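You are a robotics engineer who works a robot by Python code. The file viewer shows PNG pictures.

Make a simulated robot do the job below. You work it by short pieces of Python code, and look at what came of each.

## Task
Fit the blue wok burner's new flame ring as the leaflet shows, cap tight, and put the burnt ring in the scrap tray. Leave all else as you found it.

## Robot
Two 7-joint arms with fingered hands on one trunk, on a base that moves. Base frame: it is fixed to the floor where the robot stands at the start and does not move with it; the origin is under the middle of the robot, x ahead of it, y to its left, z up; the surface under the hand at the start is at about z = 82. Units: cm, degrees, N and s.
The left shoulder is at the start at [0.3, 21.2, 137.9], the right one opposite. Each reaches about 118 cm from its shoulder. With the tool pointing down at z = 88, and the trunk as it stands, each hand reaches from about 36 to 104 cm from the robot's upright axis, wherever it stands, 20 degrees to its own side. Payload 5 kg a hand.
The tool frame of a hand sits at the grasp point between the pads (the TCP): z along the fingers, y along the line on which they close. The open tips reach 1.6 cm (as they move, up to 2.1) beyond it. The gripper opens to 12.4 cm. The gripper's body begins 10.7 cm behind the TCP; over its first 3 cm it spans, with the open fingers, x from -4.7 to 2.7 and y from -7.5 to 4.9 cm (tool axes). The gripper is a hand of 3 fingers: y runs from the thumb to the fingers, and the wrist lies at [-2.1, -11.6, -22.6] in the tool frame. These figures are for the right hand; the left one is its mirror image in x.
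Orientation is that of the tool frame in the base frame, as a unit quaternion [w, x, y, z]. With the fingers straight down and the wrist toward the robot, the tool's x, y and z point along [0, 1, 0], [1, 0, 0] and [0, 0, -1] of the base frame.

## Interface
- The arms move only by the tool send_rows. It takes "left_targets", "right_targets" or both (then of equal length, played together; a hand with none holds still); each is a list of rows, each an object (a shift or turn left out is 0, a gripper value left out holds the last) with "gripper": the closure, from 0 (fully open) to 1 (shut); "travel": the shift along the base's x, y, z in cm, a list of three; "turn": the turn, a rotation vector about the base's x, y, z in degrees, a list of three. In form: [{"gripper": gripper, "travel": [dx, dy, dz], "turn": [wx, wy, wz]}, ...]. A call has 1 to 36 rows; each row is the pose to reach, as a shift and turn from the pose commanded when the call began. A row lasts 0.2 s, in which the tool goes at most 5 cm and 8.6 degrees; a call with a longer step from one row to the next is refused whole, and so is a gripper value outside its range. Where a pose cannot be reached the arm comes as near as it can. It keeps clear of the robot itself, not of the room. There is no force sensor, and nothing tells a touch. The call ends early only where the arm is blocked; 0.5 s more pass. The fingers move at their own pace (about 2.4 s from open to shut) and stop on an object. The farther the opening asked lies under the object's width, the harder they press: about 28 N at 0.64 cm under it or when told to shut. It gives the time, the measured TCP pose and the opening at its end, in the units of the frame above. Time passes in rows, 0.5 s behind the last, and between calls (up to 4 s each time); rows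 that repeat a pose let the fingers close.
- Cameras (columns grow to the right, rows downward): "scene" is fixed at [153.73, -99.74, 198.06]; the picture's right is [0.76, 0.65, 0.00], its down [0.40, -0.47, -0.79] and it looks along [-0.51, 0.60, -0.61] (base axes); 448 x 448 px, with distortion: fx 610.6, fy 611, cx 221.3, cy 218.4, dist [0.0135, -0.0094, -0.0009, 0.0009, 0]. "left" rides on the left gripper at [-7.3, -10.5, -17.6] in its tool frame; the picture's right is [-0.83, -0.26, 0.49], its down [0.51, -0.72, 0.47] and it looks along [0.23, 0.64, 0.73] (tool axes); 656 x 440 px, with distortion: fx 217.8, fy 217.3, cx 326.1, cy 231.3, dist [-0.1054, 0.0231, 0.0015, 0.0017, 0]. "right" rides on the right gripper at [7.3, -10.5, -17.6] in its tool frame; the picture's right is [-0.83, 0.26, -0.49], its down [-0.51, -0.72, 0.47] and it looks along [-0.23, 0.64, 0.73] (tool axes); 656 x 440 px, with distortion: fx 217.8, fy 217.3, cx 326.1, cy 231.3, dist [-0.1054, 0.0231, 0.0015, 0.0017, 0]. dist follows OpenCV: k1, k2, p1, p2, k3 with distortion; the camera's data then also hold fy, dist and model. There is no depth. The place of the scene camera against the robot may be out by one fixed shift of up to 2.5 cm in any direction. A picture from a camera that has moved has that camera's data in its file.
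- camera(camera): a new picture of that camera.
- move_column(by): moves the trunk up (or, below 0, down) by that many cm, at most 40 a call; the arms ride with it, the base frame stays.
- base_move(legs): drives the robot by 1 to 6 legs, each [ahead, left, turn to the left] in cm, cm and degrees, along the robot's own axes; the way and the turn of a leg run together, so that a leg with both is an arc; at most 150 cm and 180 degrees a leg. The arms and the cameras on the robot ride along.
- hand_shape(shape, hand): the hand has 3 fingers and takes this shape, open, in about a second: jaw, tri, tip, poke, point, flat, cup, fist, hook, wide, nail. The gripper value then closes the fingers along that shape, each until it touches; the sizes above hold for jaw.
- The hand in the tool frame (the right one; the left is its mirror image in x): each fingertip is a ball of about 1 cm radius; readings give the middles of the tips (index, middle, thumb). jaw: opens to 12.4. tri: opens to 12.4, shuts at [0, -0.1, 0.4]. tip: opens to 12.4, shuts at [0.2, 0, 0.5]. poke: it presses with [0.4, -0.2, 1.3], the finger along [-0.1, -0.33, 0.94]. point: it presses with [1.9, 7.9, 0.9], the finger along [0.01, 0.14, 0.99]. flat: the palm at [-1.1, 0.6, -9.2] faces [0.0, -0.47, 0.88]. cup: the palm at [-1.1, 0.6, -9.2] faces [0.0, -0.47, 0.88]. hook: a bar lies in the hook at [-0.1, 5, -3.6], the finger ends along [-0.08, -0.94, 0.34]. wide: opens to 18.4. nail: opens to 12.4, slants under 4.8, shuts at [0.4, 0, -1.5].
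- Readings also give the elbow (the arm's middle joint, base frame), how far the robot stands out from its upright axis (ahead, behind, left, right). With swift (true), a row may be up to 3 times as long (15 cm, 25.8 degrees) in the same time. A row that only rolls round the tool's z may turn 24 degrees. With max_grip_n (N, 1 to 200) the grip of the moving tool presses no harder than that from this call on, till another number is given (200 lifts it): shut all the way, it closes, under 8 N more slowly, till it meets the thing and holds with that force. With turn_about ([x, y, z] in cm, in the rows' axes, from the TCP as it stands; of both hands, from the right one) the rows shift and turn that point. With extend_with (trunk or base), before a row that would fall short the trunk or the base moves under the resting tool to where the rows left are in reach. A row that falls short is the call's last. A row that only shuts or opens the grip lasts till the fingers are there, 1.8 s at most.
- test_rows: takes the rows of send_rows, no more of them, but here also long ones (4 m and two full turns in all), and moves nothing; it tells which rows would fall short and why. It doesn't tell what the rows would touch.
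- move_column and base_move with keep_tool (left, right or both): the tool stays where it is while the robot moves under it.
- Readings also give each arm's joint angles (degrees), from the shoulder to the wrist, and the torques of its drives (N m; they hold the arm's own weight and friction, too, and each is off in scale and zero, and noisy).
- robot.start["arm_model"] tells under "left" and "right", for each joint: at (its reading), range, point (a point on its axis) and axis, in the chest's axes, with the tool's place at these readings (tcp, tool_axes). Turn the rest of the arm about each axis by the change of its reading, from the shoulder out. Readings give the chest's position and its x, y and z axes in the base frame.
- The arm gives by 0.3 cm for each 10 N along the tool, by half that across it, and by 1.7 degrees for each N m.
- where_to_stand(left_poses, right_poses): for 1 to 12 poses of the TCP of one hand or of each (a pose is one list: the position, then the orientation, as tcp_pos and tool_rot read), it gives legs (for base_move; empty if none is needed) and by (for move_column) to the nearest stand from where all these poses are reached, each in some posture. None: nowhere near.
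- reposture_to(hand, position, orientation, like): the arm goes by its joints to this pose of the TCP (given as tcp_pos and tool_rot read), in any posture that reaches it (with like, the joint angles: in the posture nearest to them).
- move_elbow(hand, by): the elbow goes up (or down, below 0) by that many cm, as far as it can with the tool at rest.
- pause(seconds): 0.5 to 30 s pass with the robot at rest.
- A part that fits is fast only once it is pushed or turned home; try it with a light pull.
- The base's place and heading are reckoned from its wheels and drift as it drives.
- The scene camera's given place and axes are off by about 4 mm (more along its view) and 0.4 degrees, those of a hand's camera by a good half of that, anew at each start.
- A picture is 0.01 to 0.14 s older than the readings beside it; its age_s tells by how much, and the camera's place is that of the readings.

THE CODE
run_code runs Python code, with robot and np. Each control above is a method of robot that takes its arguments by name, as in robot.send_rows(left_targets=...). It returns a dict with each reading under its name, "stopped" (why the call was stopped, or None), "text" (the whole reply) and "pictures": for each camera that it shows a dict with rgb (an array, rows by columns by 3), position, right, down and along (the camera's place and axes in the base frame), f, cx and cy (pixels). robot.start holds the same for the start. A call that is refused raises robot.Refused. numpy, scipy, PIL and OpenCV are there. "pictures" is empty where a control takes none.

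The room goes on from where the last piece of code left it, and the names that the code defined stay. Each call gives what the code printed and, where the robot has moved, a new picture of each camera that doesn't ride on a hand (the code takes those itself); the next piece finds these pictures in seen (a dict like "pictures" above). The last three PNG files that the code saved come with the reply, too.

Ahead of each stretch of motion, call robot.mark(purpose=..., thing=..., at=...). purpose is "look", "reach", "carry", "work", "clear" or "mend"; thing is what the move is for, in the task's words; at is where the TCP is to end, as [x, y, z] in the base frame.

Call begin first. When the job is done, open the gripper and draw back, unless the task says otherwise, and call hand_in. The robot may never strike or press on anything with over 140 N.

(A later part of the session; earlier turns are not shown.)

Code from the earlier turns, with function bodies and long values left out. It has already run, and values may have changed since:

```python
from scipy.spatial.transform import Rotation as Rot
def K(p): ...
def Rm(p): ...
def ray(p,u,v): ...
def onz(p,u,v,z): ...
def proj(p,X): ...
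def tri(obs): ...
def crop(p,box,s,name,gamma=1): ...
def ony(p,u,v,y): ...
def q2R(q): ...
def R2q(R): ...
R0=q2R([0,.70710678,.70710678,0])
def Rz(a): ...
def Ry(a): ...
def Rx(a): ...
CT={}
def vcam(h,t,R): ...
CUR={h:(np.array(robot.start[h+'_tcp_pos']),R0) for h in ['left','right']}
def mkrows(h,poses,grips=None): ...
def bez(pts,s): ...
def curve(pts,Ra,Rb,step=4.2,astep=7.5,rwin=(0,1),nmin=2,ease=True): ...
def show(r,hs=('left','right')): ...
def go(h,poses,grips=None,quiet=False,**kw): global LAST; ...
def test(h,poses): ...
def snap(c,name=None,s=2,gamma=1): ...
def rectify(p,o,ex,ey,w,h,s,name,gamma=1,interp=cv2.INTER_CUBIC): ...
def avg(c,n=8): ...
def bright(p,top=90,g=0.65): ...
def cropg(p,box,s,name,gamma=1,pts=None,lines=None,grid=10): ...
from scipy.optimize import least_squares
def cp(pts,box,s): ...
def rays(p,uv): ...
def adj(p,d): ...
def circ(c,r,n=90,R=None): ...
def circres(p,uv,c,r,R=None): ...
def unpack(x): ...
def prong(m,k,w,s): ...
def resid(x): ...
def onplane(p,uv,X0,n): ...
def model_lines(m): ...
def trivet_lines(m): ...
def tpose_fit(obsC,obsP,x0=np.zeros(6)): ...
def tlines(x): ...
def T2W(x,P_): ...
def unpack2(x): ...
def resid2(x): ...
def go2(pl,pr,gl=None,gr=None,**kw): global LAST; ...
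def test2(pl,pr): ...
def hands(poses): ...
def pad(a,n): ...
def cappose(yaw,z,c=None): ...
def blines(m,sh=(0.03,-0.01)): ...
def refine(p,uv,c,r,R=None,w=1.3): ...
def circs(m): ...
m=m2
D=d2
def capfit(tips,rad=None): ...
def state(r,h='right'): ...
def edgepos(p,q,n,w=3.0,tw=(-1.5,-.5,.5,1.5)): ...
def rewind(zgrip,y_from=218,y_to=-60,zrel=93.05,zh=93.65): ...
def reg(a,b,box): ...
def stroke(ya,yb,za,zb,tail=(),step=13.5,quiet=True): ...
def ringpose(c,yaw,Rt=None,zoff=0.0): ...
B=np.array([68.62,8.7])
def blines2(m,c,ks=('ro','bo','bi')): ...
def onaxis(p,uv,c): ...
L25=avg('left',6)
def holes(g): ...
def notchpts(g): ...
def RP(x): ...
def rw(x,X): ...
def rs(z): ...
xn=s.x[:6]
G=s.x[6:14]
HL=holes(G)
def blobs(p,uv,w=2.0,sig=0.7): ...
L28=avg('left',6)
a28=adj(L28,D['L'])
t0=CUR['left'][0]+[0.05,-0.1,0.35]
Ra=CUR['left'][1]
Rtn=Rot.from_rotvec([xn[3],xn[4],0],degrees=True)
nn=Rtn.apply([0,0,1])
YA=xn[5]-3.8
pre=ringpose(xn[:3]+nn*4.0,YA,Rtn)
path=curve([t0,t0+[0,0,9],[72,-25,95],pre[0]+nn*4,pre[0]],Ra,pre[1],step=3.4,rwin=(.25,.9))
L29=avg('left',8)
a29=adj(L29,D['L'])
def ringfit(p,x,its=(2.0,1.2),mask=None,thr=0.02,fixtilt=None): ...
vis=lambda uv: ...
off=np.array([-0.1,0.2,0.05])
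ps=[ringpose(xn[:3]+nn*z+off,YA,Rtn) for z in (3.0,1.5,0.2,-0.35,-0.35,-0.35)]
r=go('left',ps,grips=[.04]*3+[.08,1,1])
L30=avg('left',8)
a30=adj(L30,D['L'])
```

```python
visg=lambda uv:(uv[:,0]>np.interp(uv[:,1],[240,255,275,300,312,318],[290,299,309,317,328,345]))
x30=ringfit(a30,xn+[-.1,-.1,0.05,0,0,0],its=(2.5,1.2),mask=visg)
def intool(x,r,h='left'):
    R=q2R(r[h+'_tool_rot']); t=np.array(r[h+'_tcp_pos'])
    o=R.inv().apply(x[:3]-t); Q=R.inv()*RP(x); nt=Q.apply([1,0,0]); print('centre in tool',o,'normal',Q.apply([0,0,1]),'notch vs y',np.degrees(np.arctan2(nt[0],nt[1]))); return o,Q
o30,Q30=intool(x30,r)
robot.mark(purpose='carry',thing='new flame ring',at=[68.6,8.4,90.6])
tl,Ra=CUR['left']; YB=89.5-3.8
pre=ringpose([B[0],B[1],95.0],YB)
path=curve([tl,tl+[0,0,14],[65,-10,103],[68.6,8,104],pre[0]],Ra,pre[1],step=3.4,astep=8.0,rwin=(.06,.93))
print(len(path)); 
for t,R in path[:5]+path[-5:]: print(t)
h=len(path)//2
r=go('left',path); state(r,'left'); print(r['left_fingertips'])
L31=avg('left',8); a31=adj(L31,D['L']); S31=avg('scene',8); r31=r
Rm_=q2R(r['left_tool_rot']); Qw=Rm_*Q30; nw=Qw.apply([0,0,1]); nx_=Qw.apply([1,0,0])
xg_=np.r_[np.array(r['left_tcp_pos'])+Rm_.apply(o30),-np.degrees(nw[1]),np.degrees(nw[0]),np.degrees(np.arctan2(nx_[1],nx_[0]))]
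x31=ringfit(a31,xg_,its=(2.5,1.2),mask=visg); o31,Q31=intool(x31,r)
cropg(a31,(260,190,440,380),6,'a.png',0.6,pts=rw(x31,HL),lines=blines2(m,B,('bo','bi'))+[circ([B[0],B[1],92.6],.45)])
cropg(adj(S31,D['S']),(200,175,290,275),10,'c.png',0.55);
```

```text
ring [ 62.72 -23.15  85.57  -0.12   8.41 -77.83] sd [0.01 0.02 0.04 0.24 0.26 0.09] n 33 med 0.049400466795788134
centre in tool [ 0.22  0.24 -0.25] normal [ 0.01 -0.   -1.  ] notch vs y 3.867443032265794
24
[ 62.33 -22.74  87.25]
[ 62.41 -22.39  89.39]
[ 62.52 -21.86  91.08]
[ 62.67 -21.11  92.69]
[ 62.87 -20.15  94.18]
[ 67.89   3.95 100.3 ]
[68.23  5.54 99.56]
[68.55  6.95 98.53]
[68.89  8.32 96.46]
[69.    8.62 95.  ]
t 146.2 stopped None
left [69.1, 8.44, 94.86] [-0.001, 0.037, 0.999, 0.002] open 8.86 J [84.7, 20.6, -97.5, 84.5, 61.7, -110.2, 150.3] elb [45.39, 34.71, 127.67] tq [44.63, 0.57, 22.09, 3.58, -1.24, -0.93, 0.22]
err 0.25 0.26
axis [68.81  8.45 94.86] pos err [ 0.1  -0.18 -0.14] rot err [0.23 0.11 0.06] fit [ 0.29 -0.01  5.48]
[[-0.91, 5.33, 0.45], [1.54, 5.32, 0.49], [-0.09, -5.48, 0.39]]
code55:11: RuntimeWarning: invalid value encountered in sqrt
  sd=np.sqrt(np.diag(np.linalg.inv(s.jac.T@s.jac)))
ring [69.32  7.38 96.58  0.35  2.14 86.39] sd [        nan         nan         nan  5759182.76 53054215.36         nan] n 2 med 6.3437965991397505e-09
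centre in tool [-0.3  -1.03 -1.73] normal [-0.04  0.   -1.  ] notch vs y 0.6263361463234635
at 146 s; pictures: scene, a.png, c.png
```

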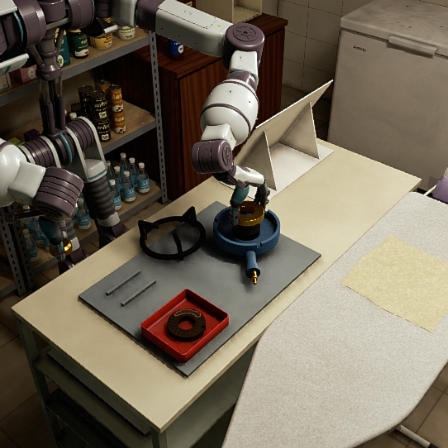

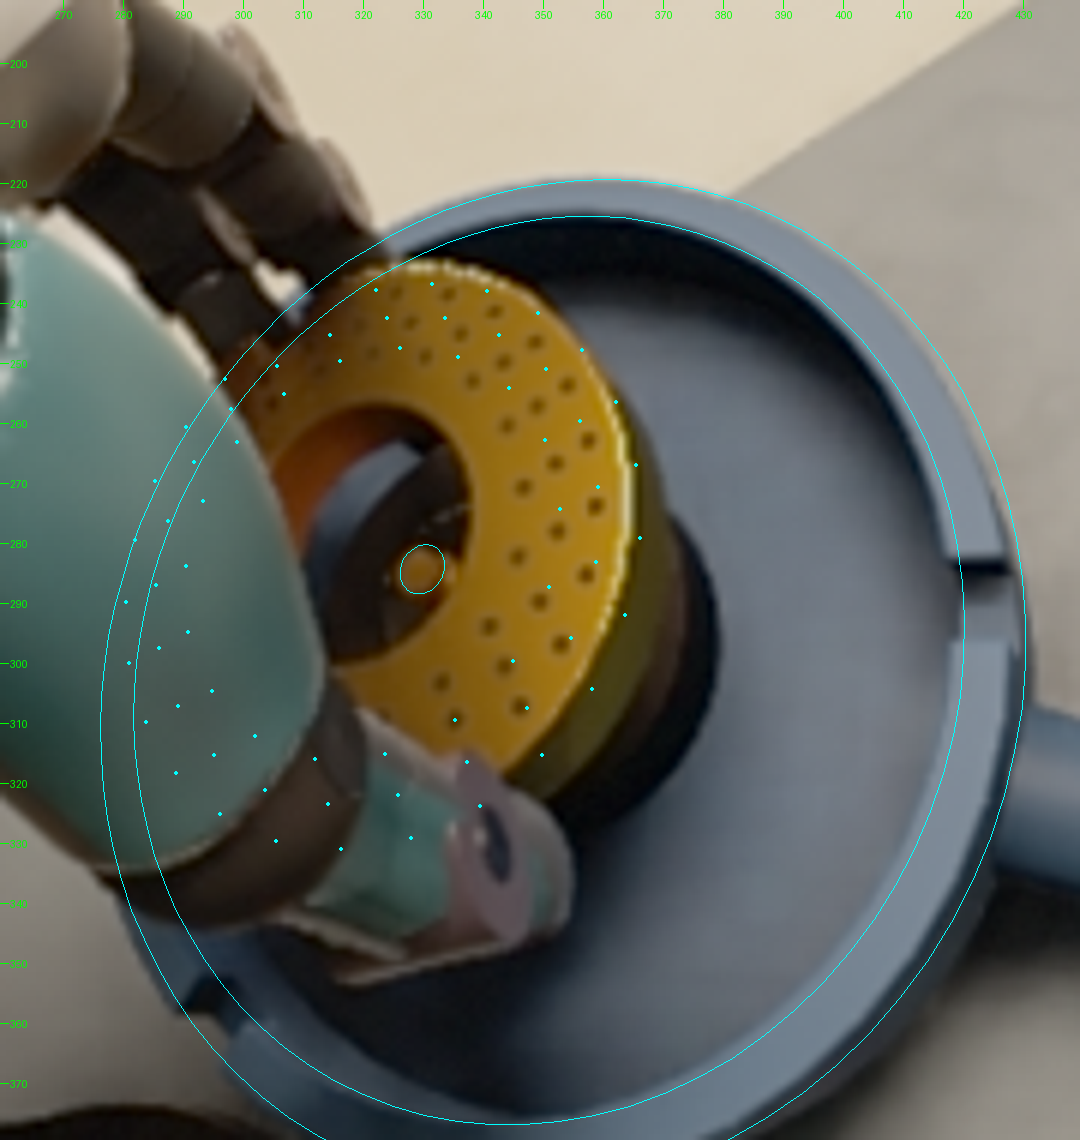

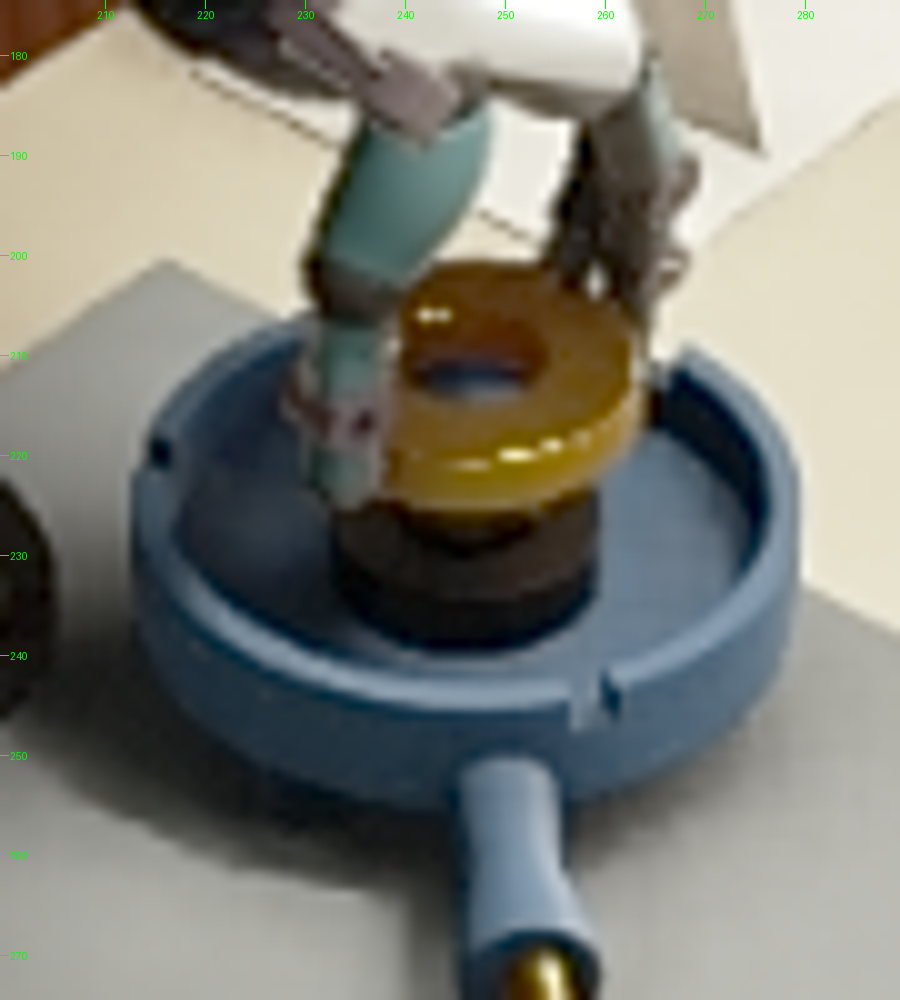

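```python
print(xg_)
uv=proj(a31,rw(xg_,HL)); q,sc=blobs(a31,uv,1.5); print(np.round(sc[visg(uv)],3))
x31=ringfit(a31,xg_,its=(1.5,1.0),mask=visg,thr=0.008); o31,Q31=intool(x31,r31)
b31=((260,190),6)
def burnerfit(p,bo,bi,extra=(),c=B,fitz=True):
    z0=m['zo']; 
    bo=refine(p,bo,[c[0],c[1],z0],m['bo'],w=1.5); bi=refine(p,bi,[c[0],c[1],z0],m['bi'],w=1.5)
    def f(x):
        r=[circres(p,bo,x,m['bo']),circres(p,bi,x,m['bi']),[(x[2]-z0)*(1 if fitz else 100)]]
        for uv,dz in extra: r.append((proj(p,x+[0,0,dz])[0]-uv)*2)
        return np.concatenate(r)
    s=least_squares(f,[c[0],c[1],z0],loss='soft_l1',f_scale=.4); print('burner',s.x,'rms',np.sqrt(np.mean(s.fun**2)).round(2)); return s.x
bo31=cp([(450,203),(600,180),(750,208),(880,305),(960,430),(1008,680),(985,820),(900,1000),(780,1120),(150,975)],*b31)
bi31=cp([(480,228),(600,213),(720,237),(830,310),(905,420),(947,680),(920,830),(830,985),(680,1090),(500,1115),(330,1070)],*b31)
bc=burnerfit(a31,bo31,bi31); bc2=burnerfit(a31,bo31,bi31,[(cp([(420,570)],*b31)[0],2.6)])
for nm,qs in dict(A=[(945,560),(950,641)],C=[(227,975),(262,1018)]).items():
    X=np.array([onz(a31,*u,bc[2]) for u in cp(qs,*b31)]); print(nm,np.degrees(np.arctan2(*(X-bc)[:,1::-1].T)),np.linalg.norm(X[0]-X[1]))
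# the same measure in the picture with the burnt ring seated
a25=adj(L25,D['L']); b25=((270,170),6)
bc25=burnerfit(a25,cp([(300,232),(500,182),(650,218),(780,320),(870,470),(920,680),(895,880),(840,1010)],*b25),cp([(320,258),(500,228),(620,258),(740,355),(815,480),(848,680),(825,850),(780,960),(650,1135)],*b25))
cropg(a31,(260,190,440,380),6,'a.png',0.6,pts=rw(x31,HL),lines=[circ(bc,m['bo']),circ(bc,m['bi']),circ(bc+[0,0,2.6],.45),rw(x31,circ([0,0,0],2.2)),rw(x31,notchpts(G))]);
```

```text
[68.9   8.69 95.11  0.45 -0.53 89.62]
[-1.   -1.   -1.   -1.   -1.   -1.   -1.   -1.   -1.   -1.   -1.    0.01
  0.36 -1.   -1.   -1.   -1.   -1.   -1.   -1.   -1.   -1.   -1.   -1.
 -1.   -1.   -1.   -1.   -1.   -1.   -1.   -1.   -1.   -1.   -1.   -1.  ]
Traceback (most recent call last):
  File "code57", line 4, in <module>
    x31=ringfit(a31,xg_,its=(1.5,1.0),mask=visg,thr=0.008); o31,Q31=intool(x31,r31)
  File "code55", line 11, in ringfit
    sd=np.sqrt(np.diag(np.linalg.inv(s.jac.T@s.jac)))
                       ~~~~~~~~~~~~~^^^^^^^^^^^^^^^
numpy.linalg.LinAlgError: Singular matrix
at 146 s; pictures: none, as the robot has not moved
```

```python
print(proj(a31,rw(xg_,HL))[:6],proj(a30,rw(x30,HL))[:6])
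for p,rr in ((L31,r31),):
    R=q2R(rr['left_tool_rot']); t=np.array(rr['left_tcp_pos'])
    print(R.inv().apply(p['position']-t),R.inv().as_matrix()@Rm(p),CT['left'])
print(L31['position'],robot.camera(camera='left')['pictures']['left']['position'])
print(robot.camera(camera='left')['text'])
```

```text
[[319.84 237.82]
 [328.15 236.21]
 [336.41 236.68]
 [344.2  239.39]
 [351.07 244.38]
 [356.5  251.58]] [[317.79 239.44]
 [326.13 237.89]
 [334.4  238.44]
 [342.2  241.25]
 [349.06 246.37]
 [354.46 253.72]]
[ -7.2  -10.56 -17.61] [[-0.83  0.51  0.23]
 [-0.26 -0.72  0.64]
 [ 0.49  0.47  0.73]] (array([ -7.44, -10.49, -17.61]), array([[-0.83,  0.51,  0.23],
       [-0.26, -0.72,  0.64],
       [ 0.49,  0.47,  0.73]]))
[ 75.53  -2.7  112.41] [ 75.53  -2.7  112.41]
taken
at 146 s; pictures: none, as the robot has not moved
```

```python
def carry(x,pa,pb):
    M=Rm(pb)@Rm(pa).T; Q=Rot.from_matrix(M)*RP(x); c=pb['position']+M@(x[:3]-pa['position']); nw=Q.apply([0,0,1]); nx_=Q.apply([1,0,0])
    return np.r_[c,-np.degrees(nw[1]),np.degrees(nw[0]),np.degrees(np.arctan2(nx_[1],nx_[0]))]
x31=ringfit(a31,carry(x30,a30,a31),its=(1.5,1.0),mask=visg)
b31=((260,190),6)
def burnerfit(p,bo,bi,extra=(),c=B,fitz=True):
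    z0=m['zo']; 
    bo=refine(p,bo,[c[0],c[1],z0],m['bo'],w=1.5); bi=refine(p,bi,[c[0],c[1],z0],m['bi'],w=1.5)
    def f(x):
        r=[circres(p,bo,x,m['bo']),circres(p,bi,x,m['bi']),[(x[2]-z0)*(1 if fitz else 100)]]
        for uv,dz in extra: r.append((proj(p,x+[0,0,dz])[0]-uv)*2)
        return np.concatenate(r)
    s=least_squares(f,[c[0],c[1],z0],loss='soft_l1',f_scale=.4); print('burner',s.x,'rms',np.sqrt(np.mean(s.fun**2)).round(2)); return s.x
bo31=cp([(450,203),(600,180),(750,208),(880,305),(960,430),(1008,680),(985,820),(900,1000),(780,1120),(150,975)],*b31)
bi31=cp([(480,228),(600,213),(720,237),(830,310),(905,420),(947,680),(920,830),(830,985),(680,1090),(500,1115),(330,1070)],*b31)
bc=burnerfit(a31,bo31,bi31); bc2=burnerfit(a31,bo31,bi31,[(cp([(420,570)],*b31)[0],2.6)])
for nm,qs in dict(A=[(945,560),(950,641)],C=[(227,975),(262,1018)]).items():
    X=np.array([onz(a31,*u,bc[2]) for u in cp(qs,*b31)]); print(nm,np.degrees(np.arctan2(*(X-bc)[:,1::-1].T)),np.linalg.norm(X[0]-X[1]))
a25=adj(L25,D['L']); b25=((270,170),6)
bc25=burnerfit(a25,cp([(300,232),(500,182),(650,218),(780,320),(870,470),(920,680),(895,880),(840,1010)],*b25),cp([(320,258),(500,228),(620,258),(740,355),(815,480),(848,680),(825,850),(780,960),(650,1135)],*b25))
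print('stud in 25',onaxis(a25,cp([(238,613)],*b25)[0],bc25))
cropg(a31,(260,190,440,380),6,'a.png',0.6,pts=rw(x31,HL),lines=[circ(bc,m['bo']),circ(bc,m['bi']),circ(bc+[0,0,2.6],.45),rw(x31,circ([0,0,0],2.2)),rw(x31,notchpts(G))]);
```

```text
ring [68.63  8.54 95.18  0.63 -1.09 89.8 ] sd [0.01 0.03 0.04 0.24 0.3  0.1 ] n 33 med 0.047752821149259723
burner [68.47  8.73 90.2 ] rms 1.27
burner [68.48  8.74 90.13] rms 1.33
A [-25.8  -34.64] 1.3325815185350425
C [-152.26 -144.59] 1.1188211799259473
burner [68.71  8.59 89.89] rms 0.86
stud in 25 (np.float64(92.31), np.float64(0.13515911255713534))
at 146 s; pictures: a.png
```

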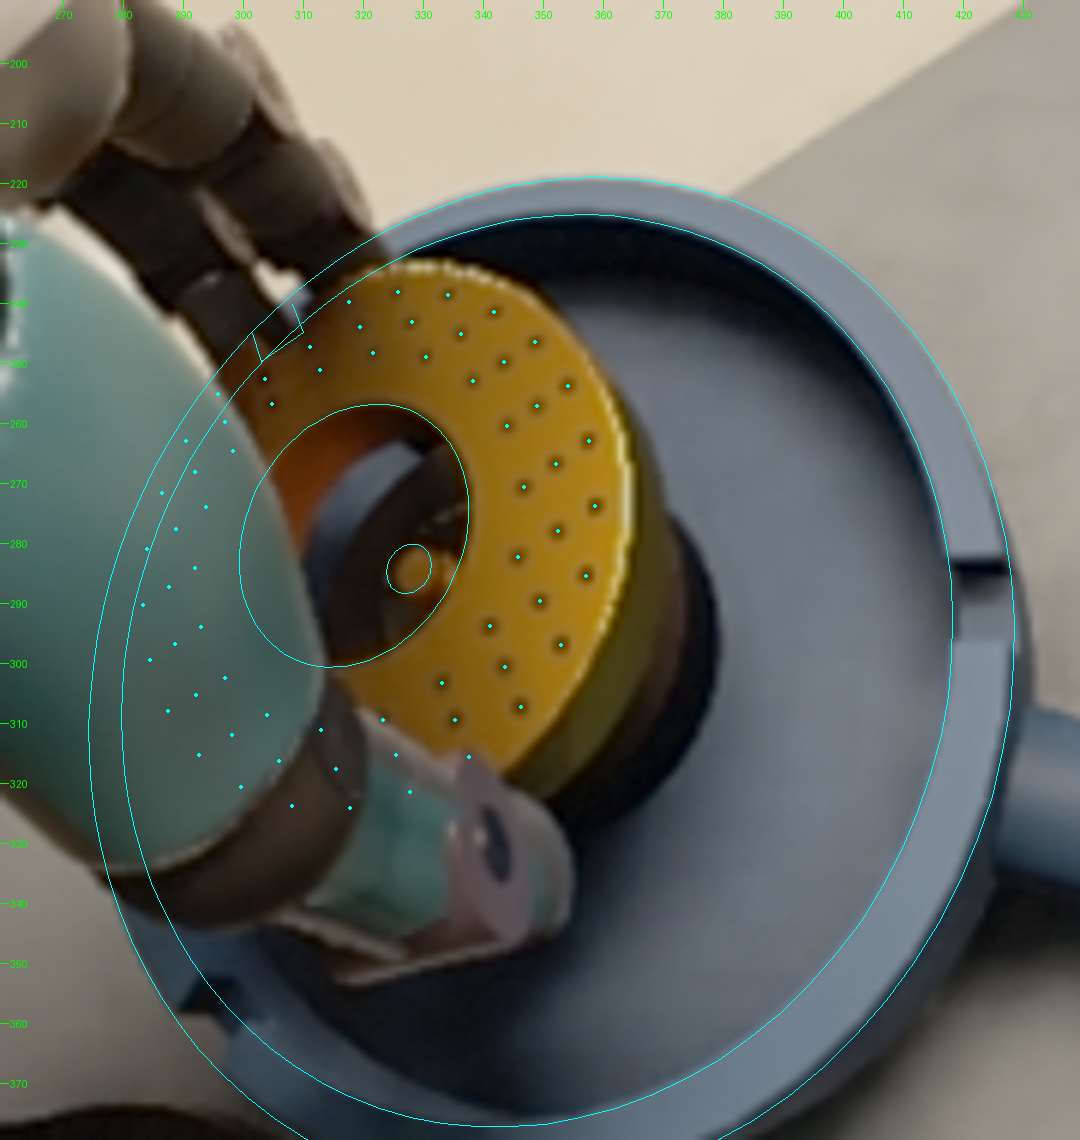

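```python
print(circres(a31,bo31,bc,m['bo']),circres(a31,bi31,bc,m['bi']))
cropg(a31,(265,210,445,400),7,'a.png',0.5,pts=np.vstack([circ(bc,m['bo'],37),circ(bc,m['bi'],37)]));
```

```text
[ 0.05 -0.38  0.01 -1.13 -1.76 -0.81  0.06  1.69  2.45 -0.26] [-0.04  0.36  0.91  0.78 -0.06 -0.5   1.4   2.53  1.18 -2.01 -2.49]
at 146 s; pictures: a.png
```

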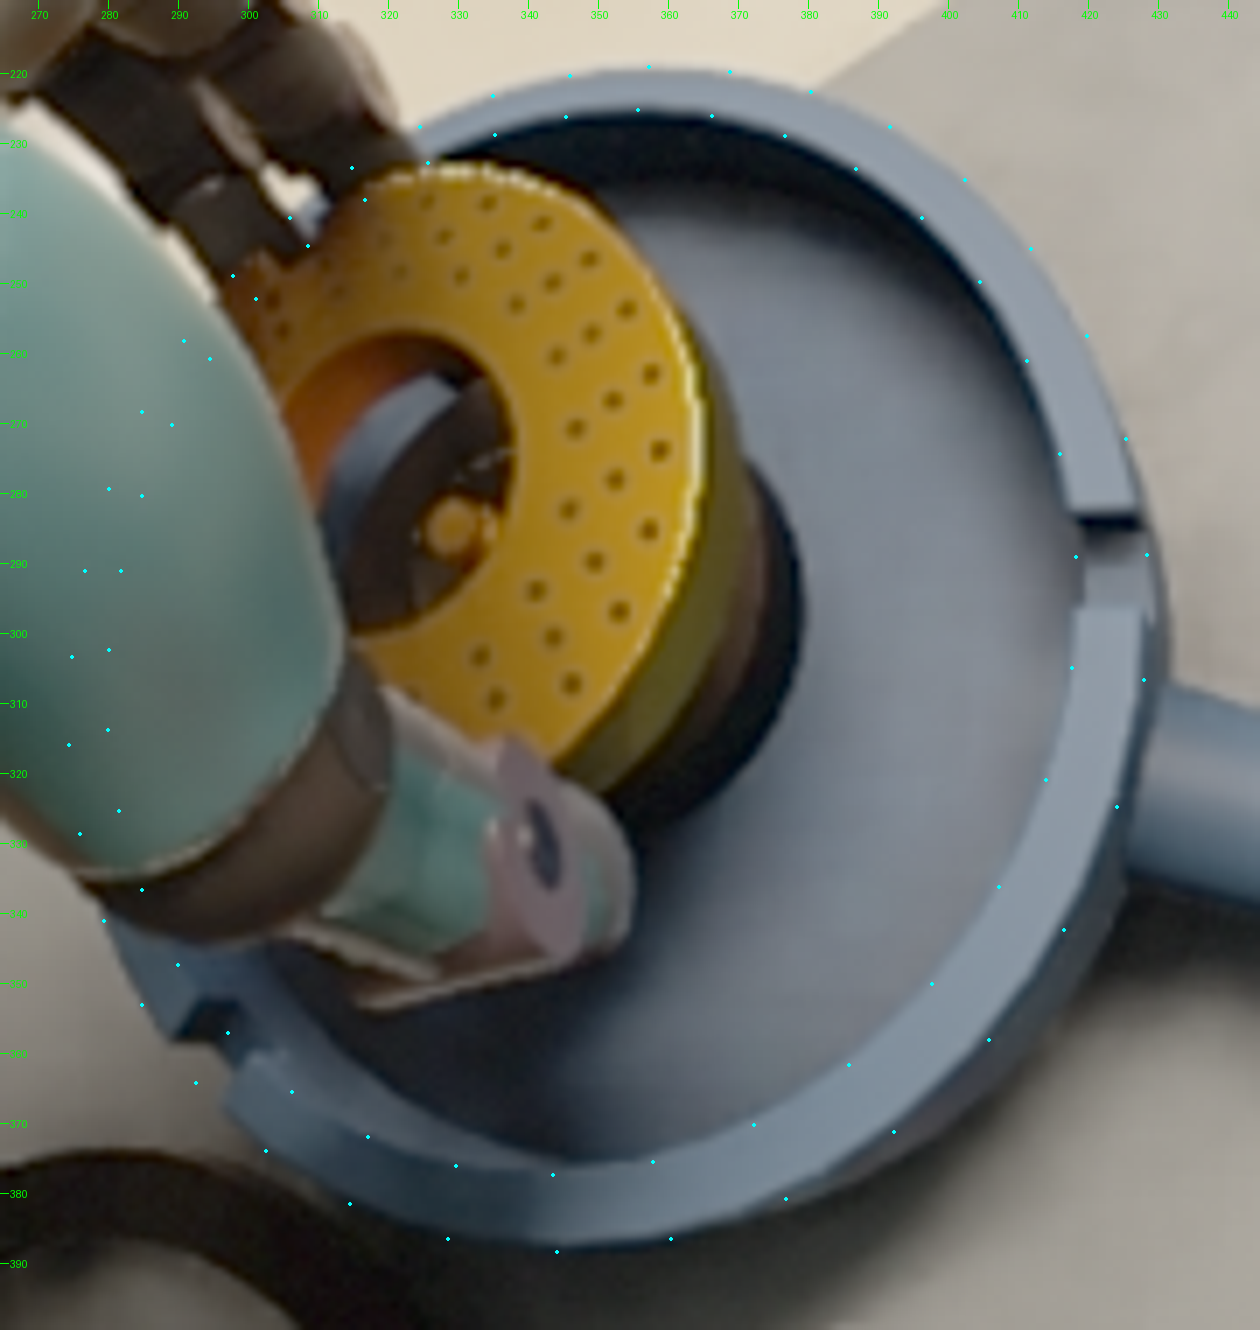

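```python
def rimfit(p,angs,x0,w=(2.2,1.2),zw=1,extra=()):
    x=np.array(x0,float); a=np.radians(angs); U=np.c_[np.cos(a),np.sin(a),0*a]
    for wi in w:
        bo=refine(p,proj(p,x+m['bo']*U),x,m['bo'],w=wi); bi=refine(p,proj(p,x+m['bi']*U),x,m['bi'],w=wi)
        def f(z):
            r=[circres(p,bo,z,m['bo']),circres(p,bi,z,m['bi']),[(z[2]-m['zo'])*zw]]
            for uv,dz in extra: r.append((proj(p,z+[0,0,dz])[0]-uv)*2)
            return np.concatenate(r)
        s=least_squares(f,x,loss='cauchy',f_scale=.4); x=s.x
    print('rim',x,'med',np.median(np.abs(s.fun)).round(2),'mean o/i',np.median(s.fun[:len(a)]).round(2),np.median(s.fun[len(a):2*len(a)]).round(2)); return x
angs=np.r_[np.arange(-138,-38,6),np.arange(-20,62,6),-160,-165]
bc=rimfit(a31,angs,bc)
print('stud',onaxis(a31,cp([(452,527)],(265,210),7)[0],bc))
for nm,qs in dict(A=[(1068,514),(1075,607)],Ao=[(1138,512),(1142,607)],C=[(222,1000),(252,1052)]).items():
    X=np.array([onz(a31,*u,bc[2]) for u in cp(qs,(265,210),7)]); print(nm,np.degrees(np.arctan2(*(X-bc)[:,1::-1].T)),np.linalg.norm(X[0]-X[1]))
bc25=rimfit(a25,np.r_[np.arange(-175,-160,6),np.arange(-140,-38,6),np.arange(-20,-5,6)],bc25)
print('stud in 25',onaxis(a25,cp([(238,613)],*b25)[0],bc25))
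print('ring-burner',x31[:3]-bc)
```

```text
rim [68.46  8.82 90.15] med 0.24 mean o/i -0.24 0.22
stud (np.float64(92.41), np.float64(0.13645753815031078))
A [-26.27 -34.93] 1.3151713728112804
Ao [-26.72 -34.59] 1.3179958521606643
C [-152.57 -146.05] 1.0000373047867588
rim [68.69  8.6  90.07] med 0.22 mean o/i -0.19 0.16
stud in 25 (np.float64(92.32), np.float64(0.05133076249750296))
ring-burner [ 0.17 -0.28  5.03]
at 146 s; pictures: none, as the robot has not moved
```

```python
tl,Ra=CUR['left']; dR=Rot.from_rotvec([-0.4,0.7,-0.3],degrees=True); Rb=dR*Ra
d=np.array([-0.18,0.29,0])
ps=[(tl+d+[0,0,-z],Rb) for z in (0.3,1.0,1.8,2.4,2.75)]
r=go('left',ps); state(r,'left')
L32=avg('left',8); a32=adj(L32,D['L'])
x32=ringfit(a32,carry(x31,a31,a32),its=(1.5,1.0),mask=visg); bc=rimfit(a32,np.r_[np.arange(-138,-38,6),np.arange(-20,50,6)],[B[0],B[1],90.05]); print('ring-burner',x32[:3]-bc)
cropg(a32,(270,200,400,350),8,'a.png',0.5,lines=[circ(bc+[0,0,2.3],.45),rw(x32,notchpts(G))]);
```

```text
t 147.6 stopped None
left [68.71, 8.78, 92.23] [-0.008, 0.042, 0.999, -0.005] open 8.85 J [85.6, 20.2, -102.0, 83.3, 64.1, -105.7, 150.6] elb [45.58, 34.43, 128.27] tq [44.42, 0.65, 22.19, 3.41, -1.16, -0.93, 0.18]
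err 0.17 0.35
axis [68.42  8.79 92.23] pos err [-0.11 -0.13 -0.02] rot err [-0.14  0.24 -0.21] fit [ 0.29 -0.01  5.48]
ring [68.38  8.81 92.65 -0.14 -0.32 89.18] sd [0.01 0.02 0.04 0.21 0.28 0.09] n 33 med 0.017828397762713166
rim [68.46  8.7  90.21] med 0.2 mean o/i -0.14 0.28
ring-burner [-0.08  0.1   2.45]
at 148 s; pictures: scene, a.png
```

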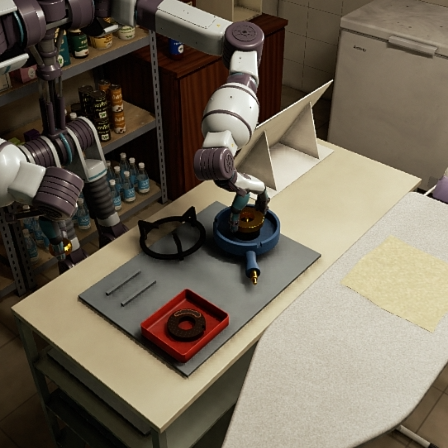

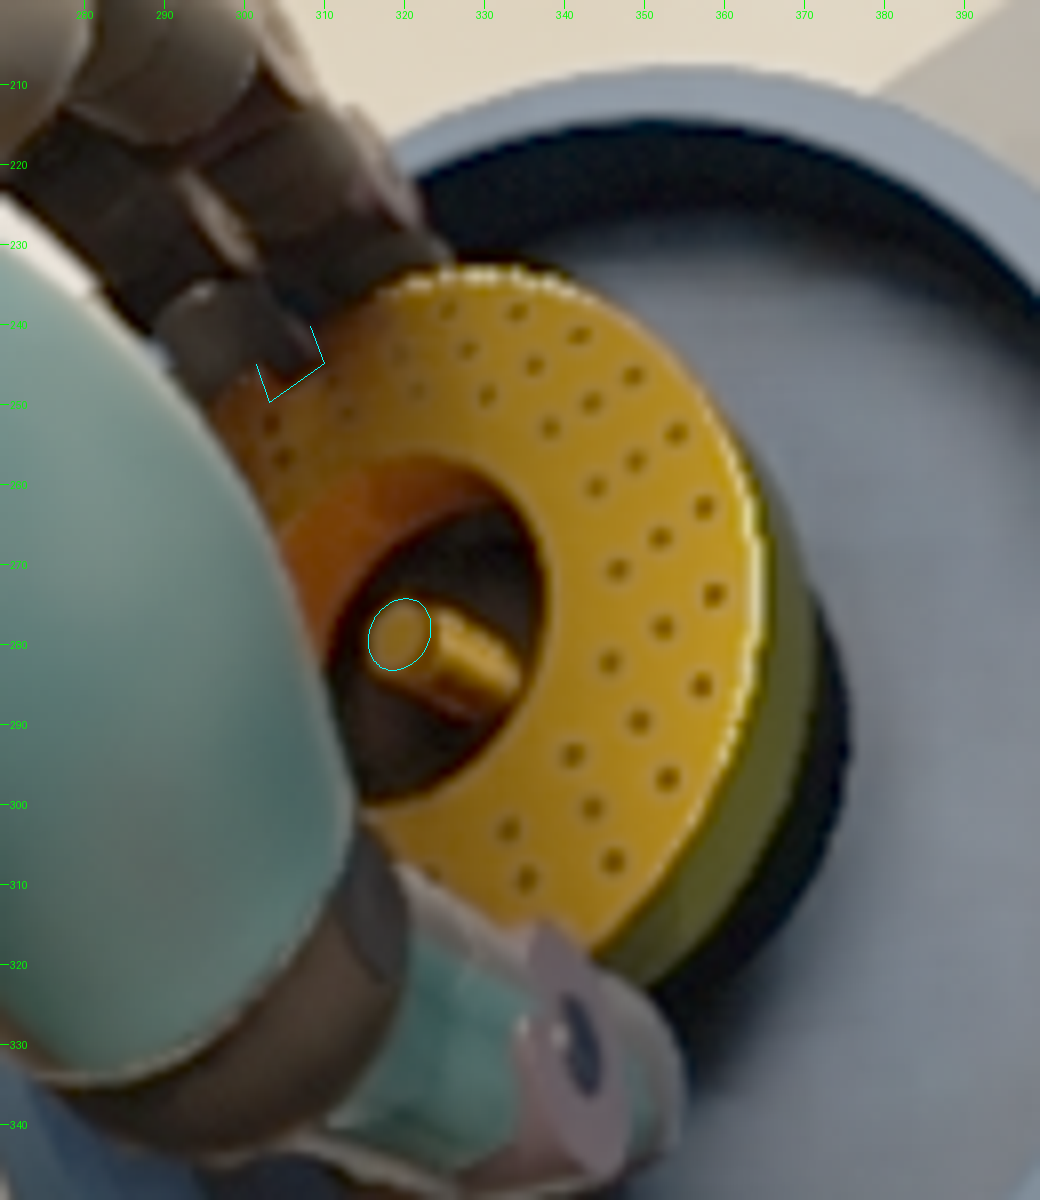

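```python
robot.mark(purpose='work',thing='new flame ring',at=[68.8,8.8,90.6])
tl,Ra=CUR['left']; d=np.array([0.05,-0.06,0])
ps=[(tl+d+[0,0,-z],Ra) for z in (0.3,0.6,0.9,1.2,1.5,1.8)]
r=go('left',ps); state(r,'left'); print(r['left_fingertips'])
L33=avg('left',8); a33=adj(L33,D['L']); S33=avg('scene',8)
x33=ringfit(a33,carry(x32,a32,a33),its=(2.0,1.0),mask=visg); bc=rimfit(a33,np.r_[np.arange(-138,-38,6),np.arange(-20,50,6)],[B[0],B[1],90.05]); print('ring-burner',x33[:3]-bc)
cropg(a33,(270,200,400,350),8,'a.png',0.5,lines=[circ(bc+[0,0,2.3],.45)])
cropg(adj(S33,D['S']),(200,175,290,275),10,'c.png',0.55);
```

```text
t 149.2 stopped None
left [68.86, 8.64, 90.68] [-0.008, 0.041, 0.999, -0.001] open 8.67 J [84.4, 19.6, -102.3, 81.9, 63.1, -105.1, 150.4] elb [45.3, 33.97, 127.65] tq [36.93, -0.48, 16.53, 3.03, 0.19, 0.28, -0.08]
err 0.31 0.4
axis [68.4   8.68 90.69] pos err [-0.01 -0.21  0.23] rot err [ 0.32  0.22 -0.1 ] fit [0.46 0.   5.5 ]
[[-0.91, 5.33, 0.45], [1.48, 5.41, 0.53], [-0.03, -5.48, 0.4]]
ring [68.55  9.02 91.1   0.37  0.06 88.44] sd [0.01 0.02 0.04 0.21 0.27 0.09] n 33 med 0.017267664228583612
rim [68.64  8.7  90.13] med 0.04 mean o/i 0.01 0.01
ring-burner [-0.09  0.32  0.97]
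at 149 s; pictures: scene, a.png, c.png
```

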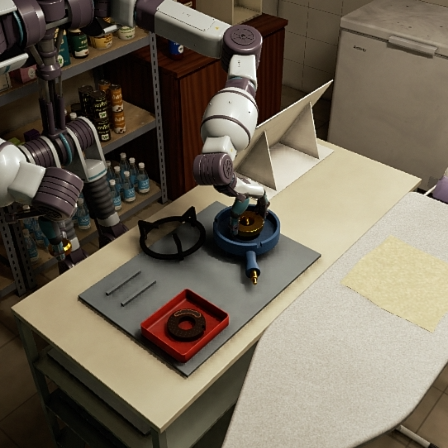

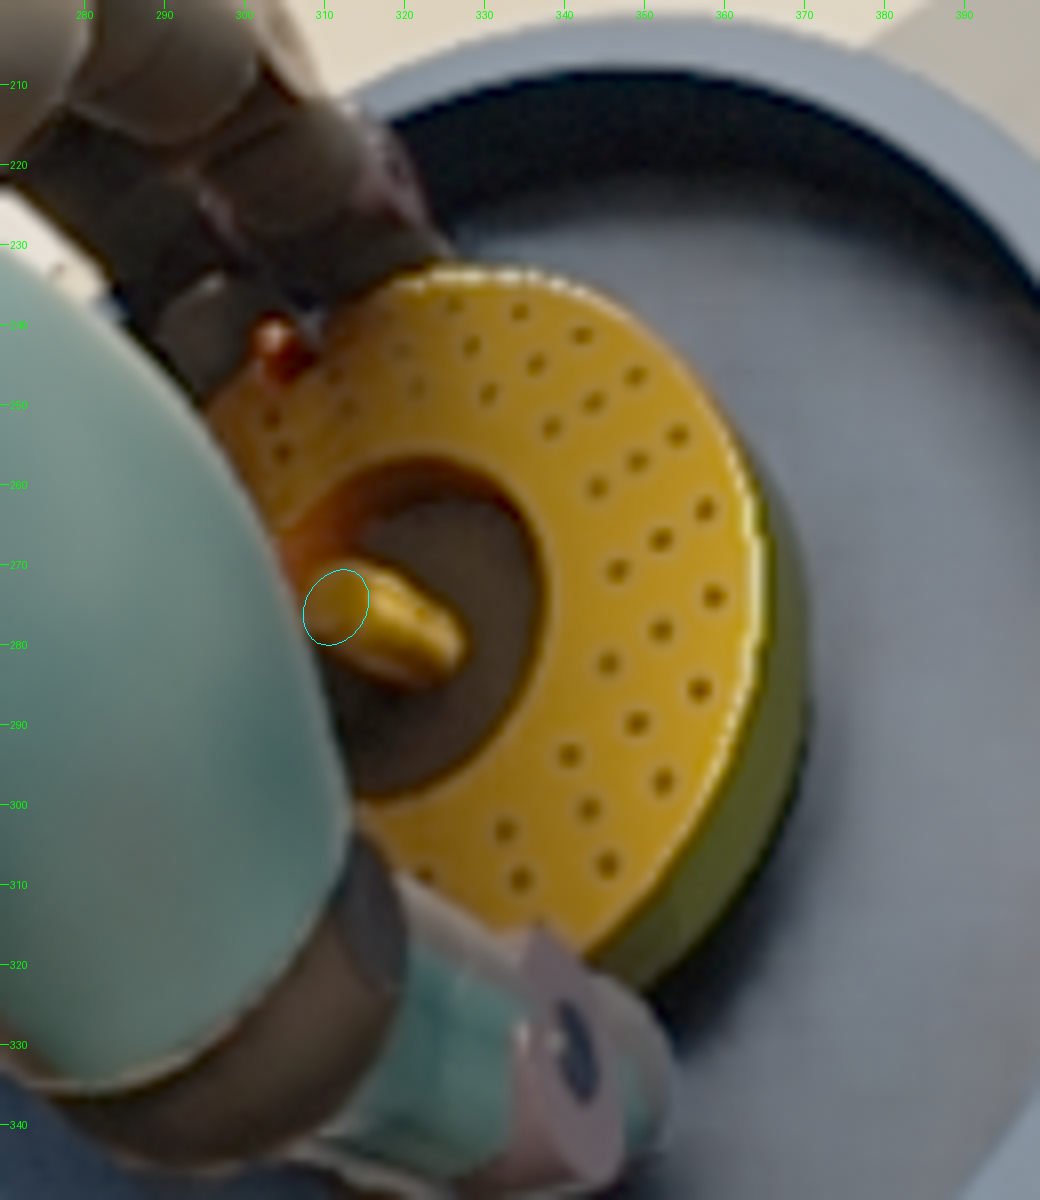

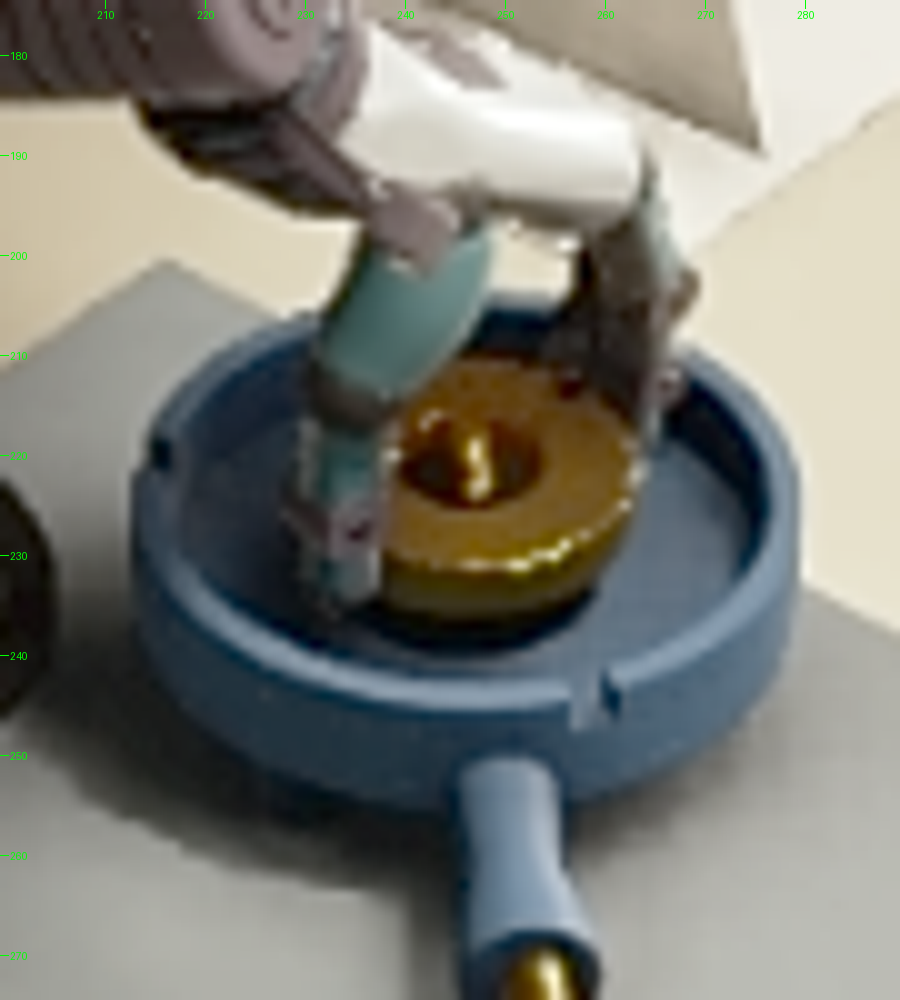

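```python
bc=rimfit(a33,np.r_[np.arange(-138,-38,6),np.arange(-20,50,6)],[68.55,8.9,90.13],w=(3,2,1.2)); print('ring-burner',x33[:3]-bc)
bb=((270,200),8)
print('stud top - ring',onz(a33,*cp([(334,607)],*bb)[0],x33[2]+1.35)-x33[:3],'base',onz(a33,*cp([(422,648)],*bb)[0],x33[2]-0.65)-x33[:3])
print('pin',onz(a33,*cp([(273,333)],*bb)[0],x33[2]+0.55)-x33[:3])
cropg(a33,(290,235,350,305),16,'a.png',0.4,lines=[circ(x33[:3]+[0,0,1.35],.45),circ(x33[:3]+[0,0,-.65],.45)]);
```

```text
rim [68.6   8.96 90.05] med 0.23 mean o/i -0.19 0.28
ring-burner [-0.05  0.06  1.05]
stud top - ring [ 0.08 -0.32  1.35] base [ 0.1  -0.18 -0.65]
pin [0.21 4.52 0.55]
at 149 s; pictures: a.png
```

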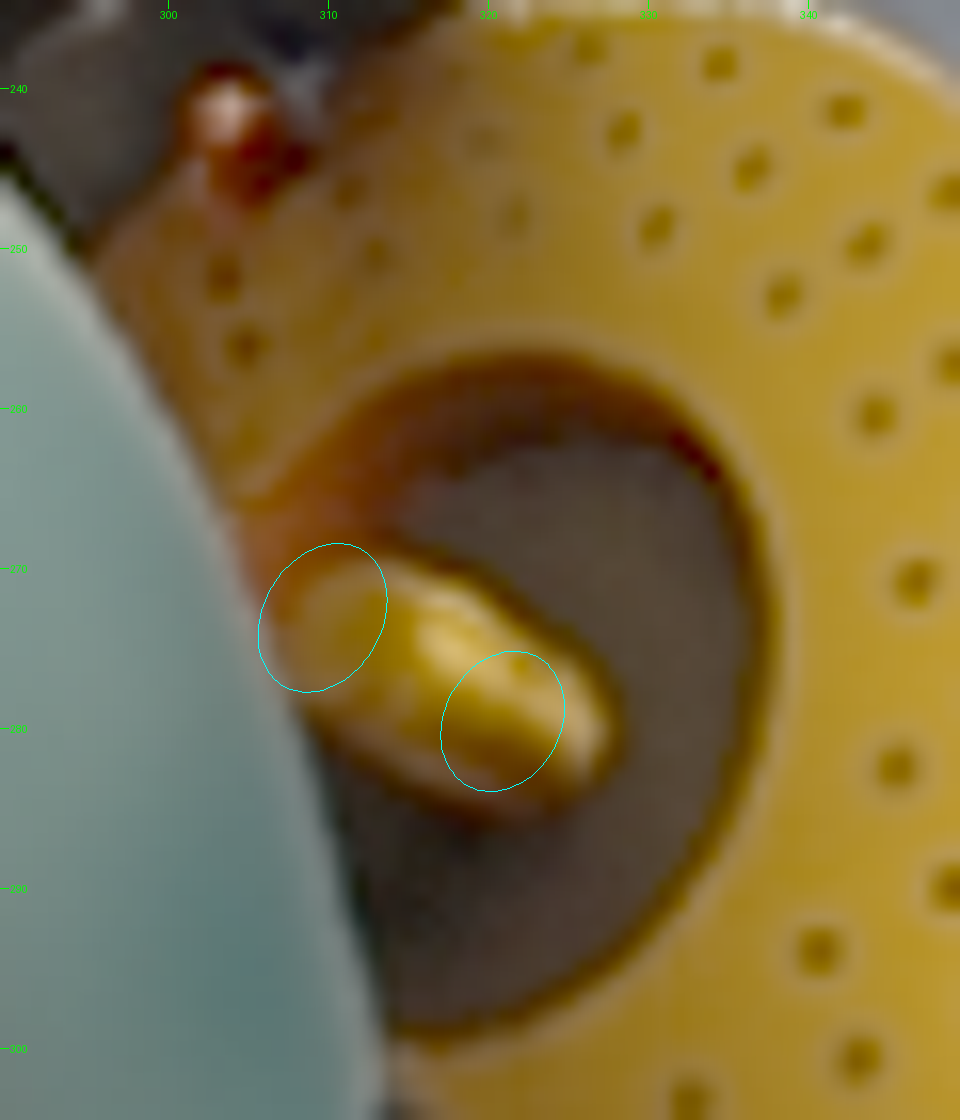

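```python
robot.mark(purpose='clear',thing='new flame ring',at=[42,19,96])
t0=CUR['left'][0]+[0.03,-0.25,0.15]; Ra=CUR['left'][1]
go('left',[(t0,Ra),(t0,Ra)],grips=[1,.12],quiet=True)
pl=curve([t0,t0+[0,0,12],[62,10,103],[50,16,100],[42,19,96]],Ra,R0,step=3.6,rwin=(.15,.95))
capo=np.array([-0.6,0.05,0]); cap=np.array([68.5,8.72,92.65])
pre=cappose(218,94.9); tr,Rr_=CUR['right']
pr=curve([tr,[58,-32,107],[68,-8,108],pre[0]+[0,0,8],pre[0]],Rr_,pre[1],step=3.8,rwin=(.05,.9))
k=7; n=max(len(pl),len(pr)+k); gl=[.12]*4+list(np.linspace(.2,.75,len(pl)-4)); gl=pad(gl,n)
pr=pad([(tr,Rr_)]*k+pr,n); pl=pad(pl,n)
for a,b in zip(pl,pr): print(a[0],b[0])
robot.mark(purpose='carry',thing='cap',at=[69.0,8.4,93.0])
r=go2(pl,pr,gl,None); state(r)
R34=avg('right',8); L34=avg('left',8)
cropg(adj(R34,D['R']),(215,190,390,370),6,'a.png',0.5)
cropg(adj(L34,D['L']),(290,85,410,175),10,'b.png',0.5);
```

```text
[68.82  8.62 92.49] [ 52. -42. 106.]
[68.17  8.78 95.86] [ 52. -42. 106.]
[67.05  9.1  98.04] [ 52. -42. 106.]
[65.31  9.65 99.65] [ 52. -42. 106.]
[ 63.18  10.4  100.55] [ 52. -42. 106.]
[ 60.91  11.24 100.9 ] [ 52. -42. 106.]
[ 58.64  12.13 100.9 ] [ 52. -42. 106.]
[ 56.38  13.04 100.66] [ 52.99 -40.29 106.16]
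[ 54.15  13.96 100.26] [ 54.66 -37.11 106.38]
[51.95 14.89 99.73] [ 56.22 -33.86 106.54]
[49.78 15.81 99.1 ] [ 57.7  -30.58 106.63]
[47.63 16.72 98.38] [ 59.09 -27.26 106.65]
[45.5  17.61 97.57] [ 60.42 -23.91 106.6 ]
[43.32 18.49 96.63] [ 61.67 -20.53 106.46]
[42. 19. 96.] [ 62.85 -17.14 106.22]
[42. 19. 96.] [ 63.96 -13.73 105.89]
[42. 19. 96.] [ 65.   -10.31 105.42]
[42. 19. 96.] [ 65.95  -6.89 104.8 ]
[42. 19. 96.] [ 66.81  -3.49 103.99]
[42. 19. 96.] [ 67.57  -0.13 102.92]
[42. 19. 96.] [ 68.2    3.1  101.47]
[42. 19. 96.] [68.66  6.03 99.44]
[42. 19. 96.] [68.89  8.03 96.49]
[42. 19. 96.] [68.91  8.28 94.9 ]
t 156.0 stopped None
left [41.96, 18.89, 96.03] [0.002, 0.707, 0.707, 0.001] open 2.92 J [94.8, 61.6, -124.2, 143.5, 20.2, -73.1, 100.4] elb [25.57, 61.96, 135.04] tq [20.24, 0.01, 14.95, 9.99, -1.35, 0.2, -0.04]
right [68.98, 8.32, 94.72] [-0.001, 0.899, -0.437, 0.003] open 3.99 J [86.0, -5.1, -101.1, 44.2, 97.4, -111.3, -167.2] elb [46.8, -13.49, 128.63] tq [46.85, -2.26, 9.23, -1.93, 0.12, -1.3, -0.29]
left err [-0.04 -0.11  0.03] [-0.08 -0.24 -0.  ] [[-0.85, 2.53, 0.45], [1.59, 2.53, 0.47], [0.04, -2.63, 0.36]]
right err [ 0.07  0.04 -0.18] [-0.05 -0.36  0.15] [[0.95, 2.89, 0.5], [-1.44, 3.15, 0.56], [0.05, -3.24, 0.32]]
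axis [68.64  8.78 94.72] pos err [ 0.07  0.04 -0.18] rot err [-0.05 -0.36  0.15] fit [-0.58 -0.02  3.28]
at 156 s; pictures: scene, a.png, b.png
```

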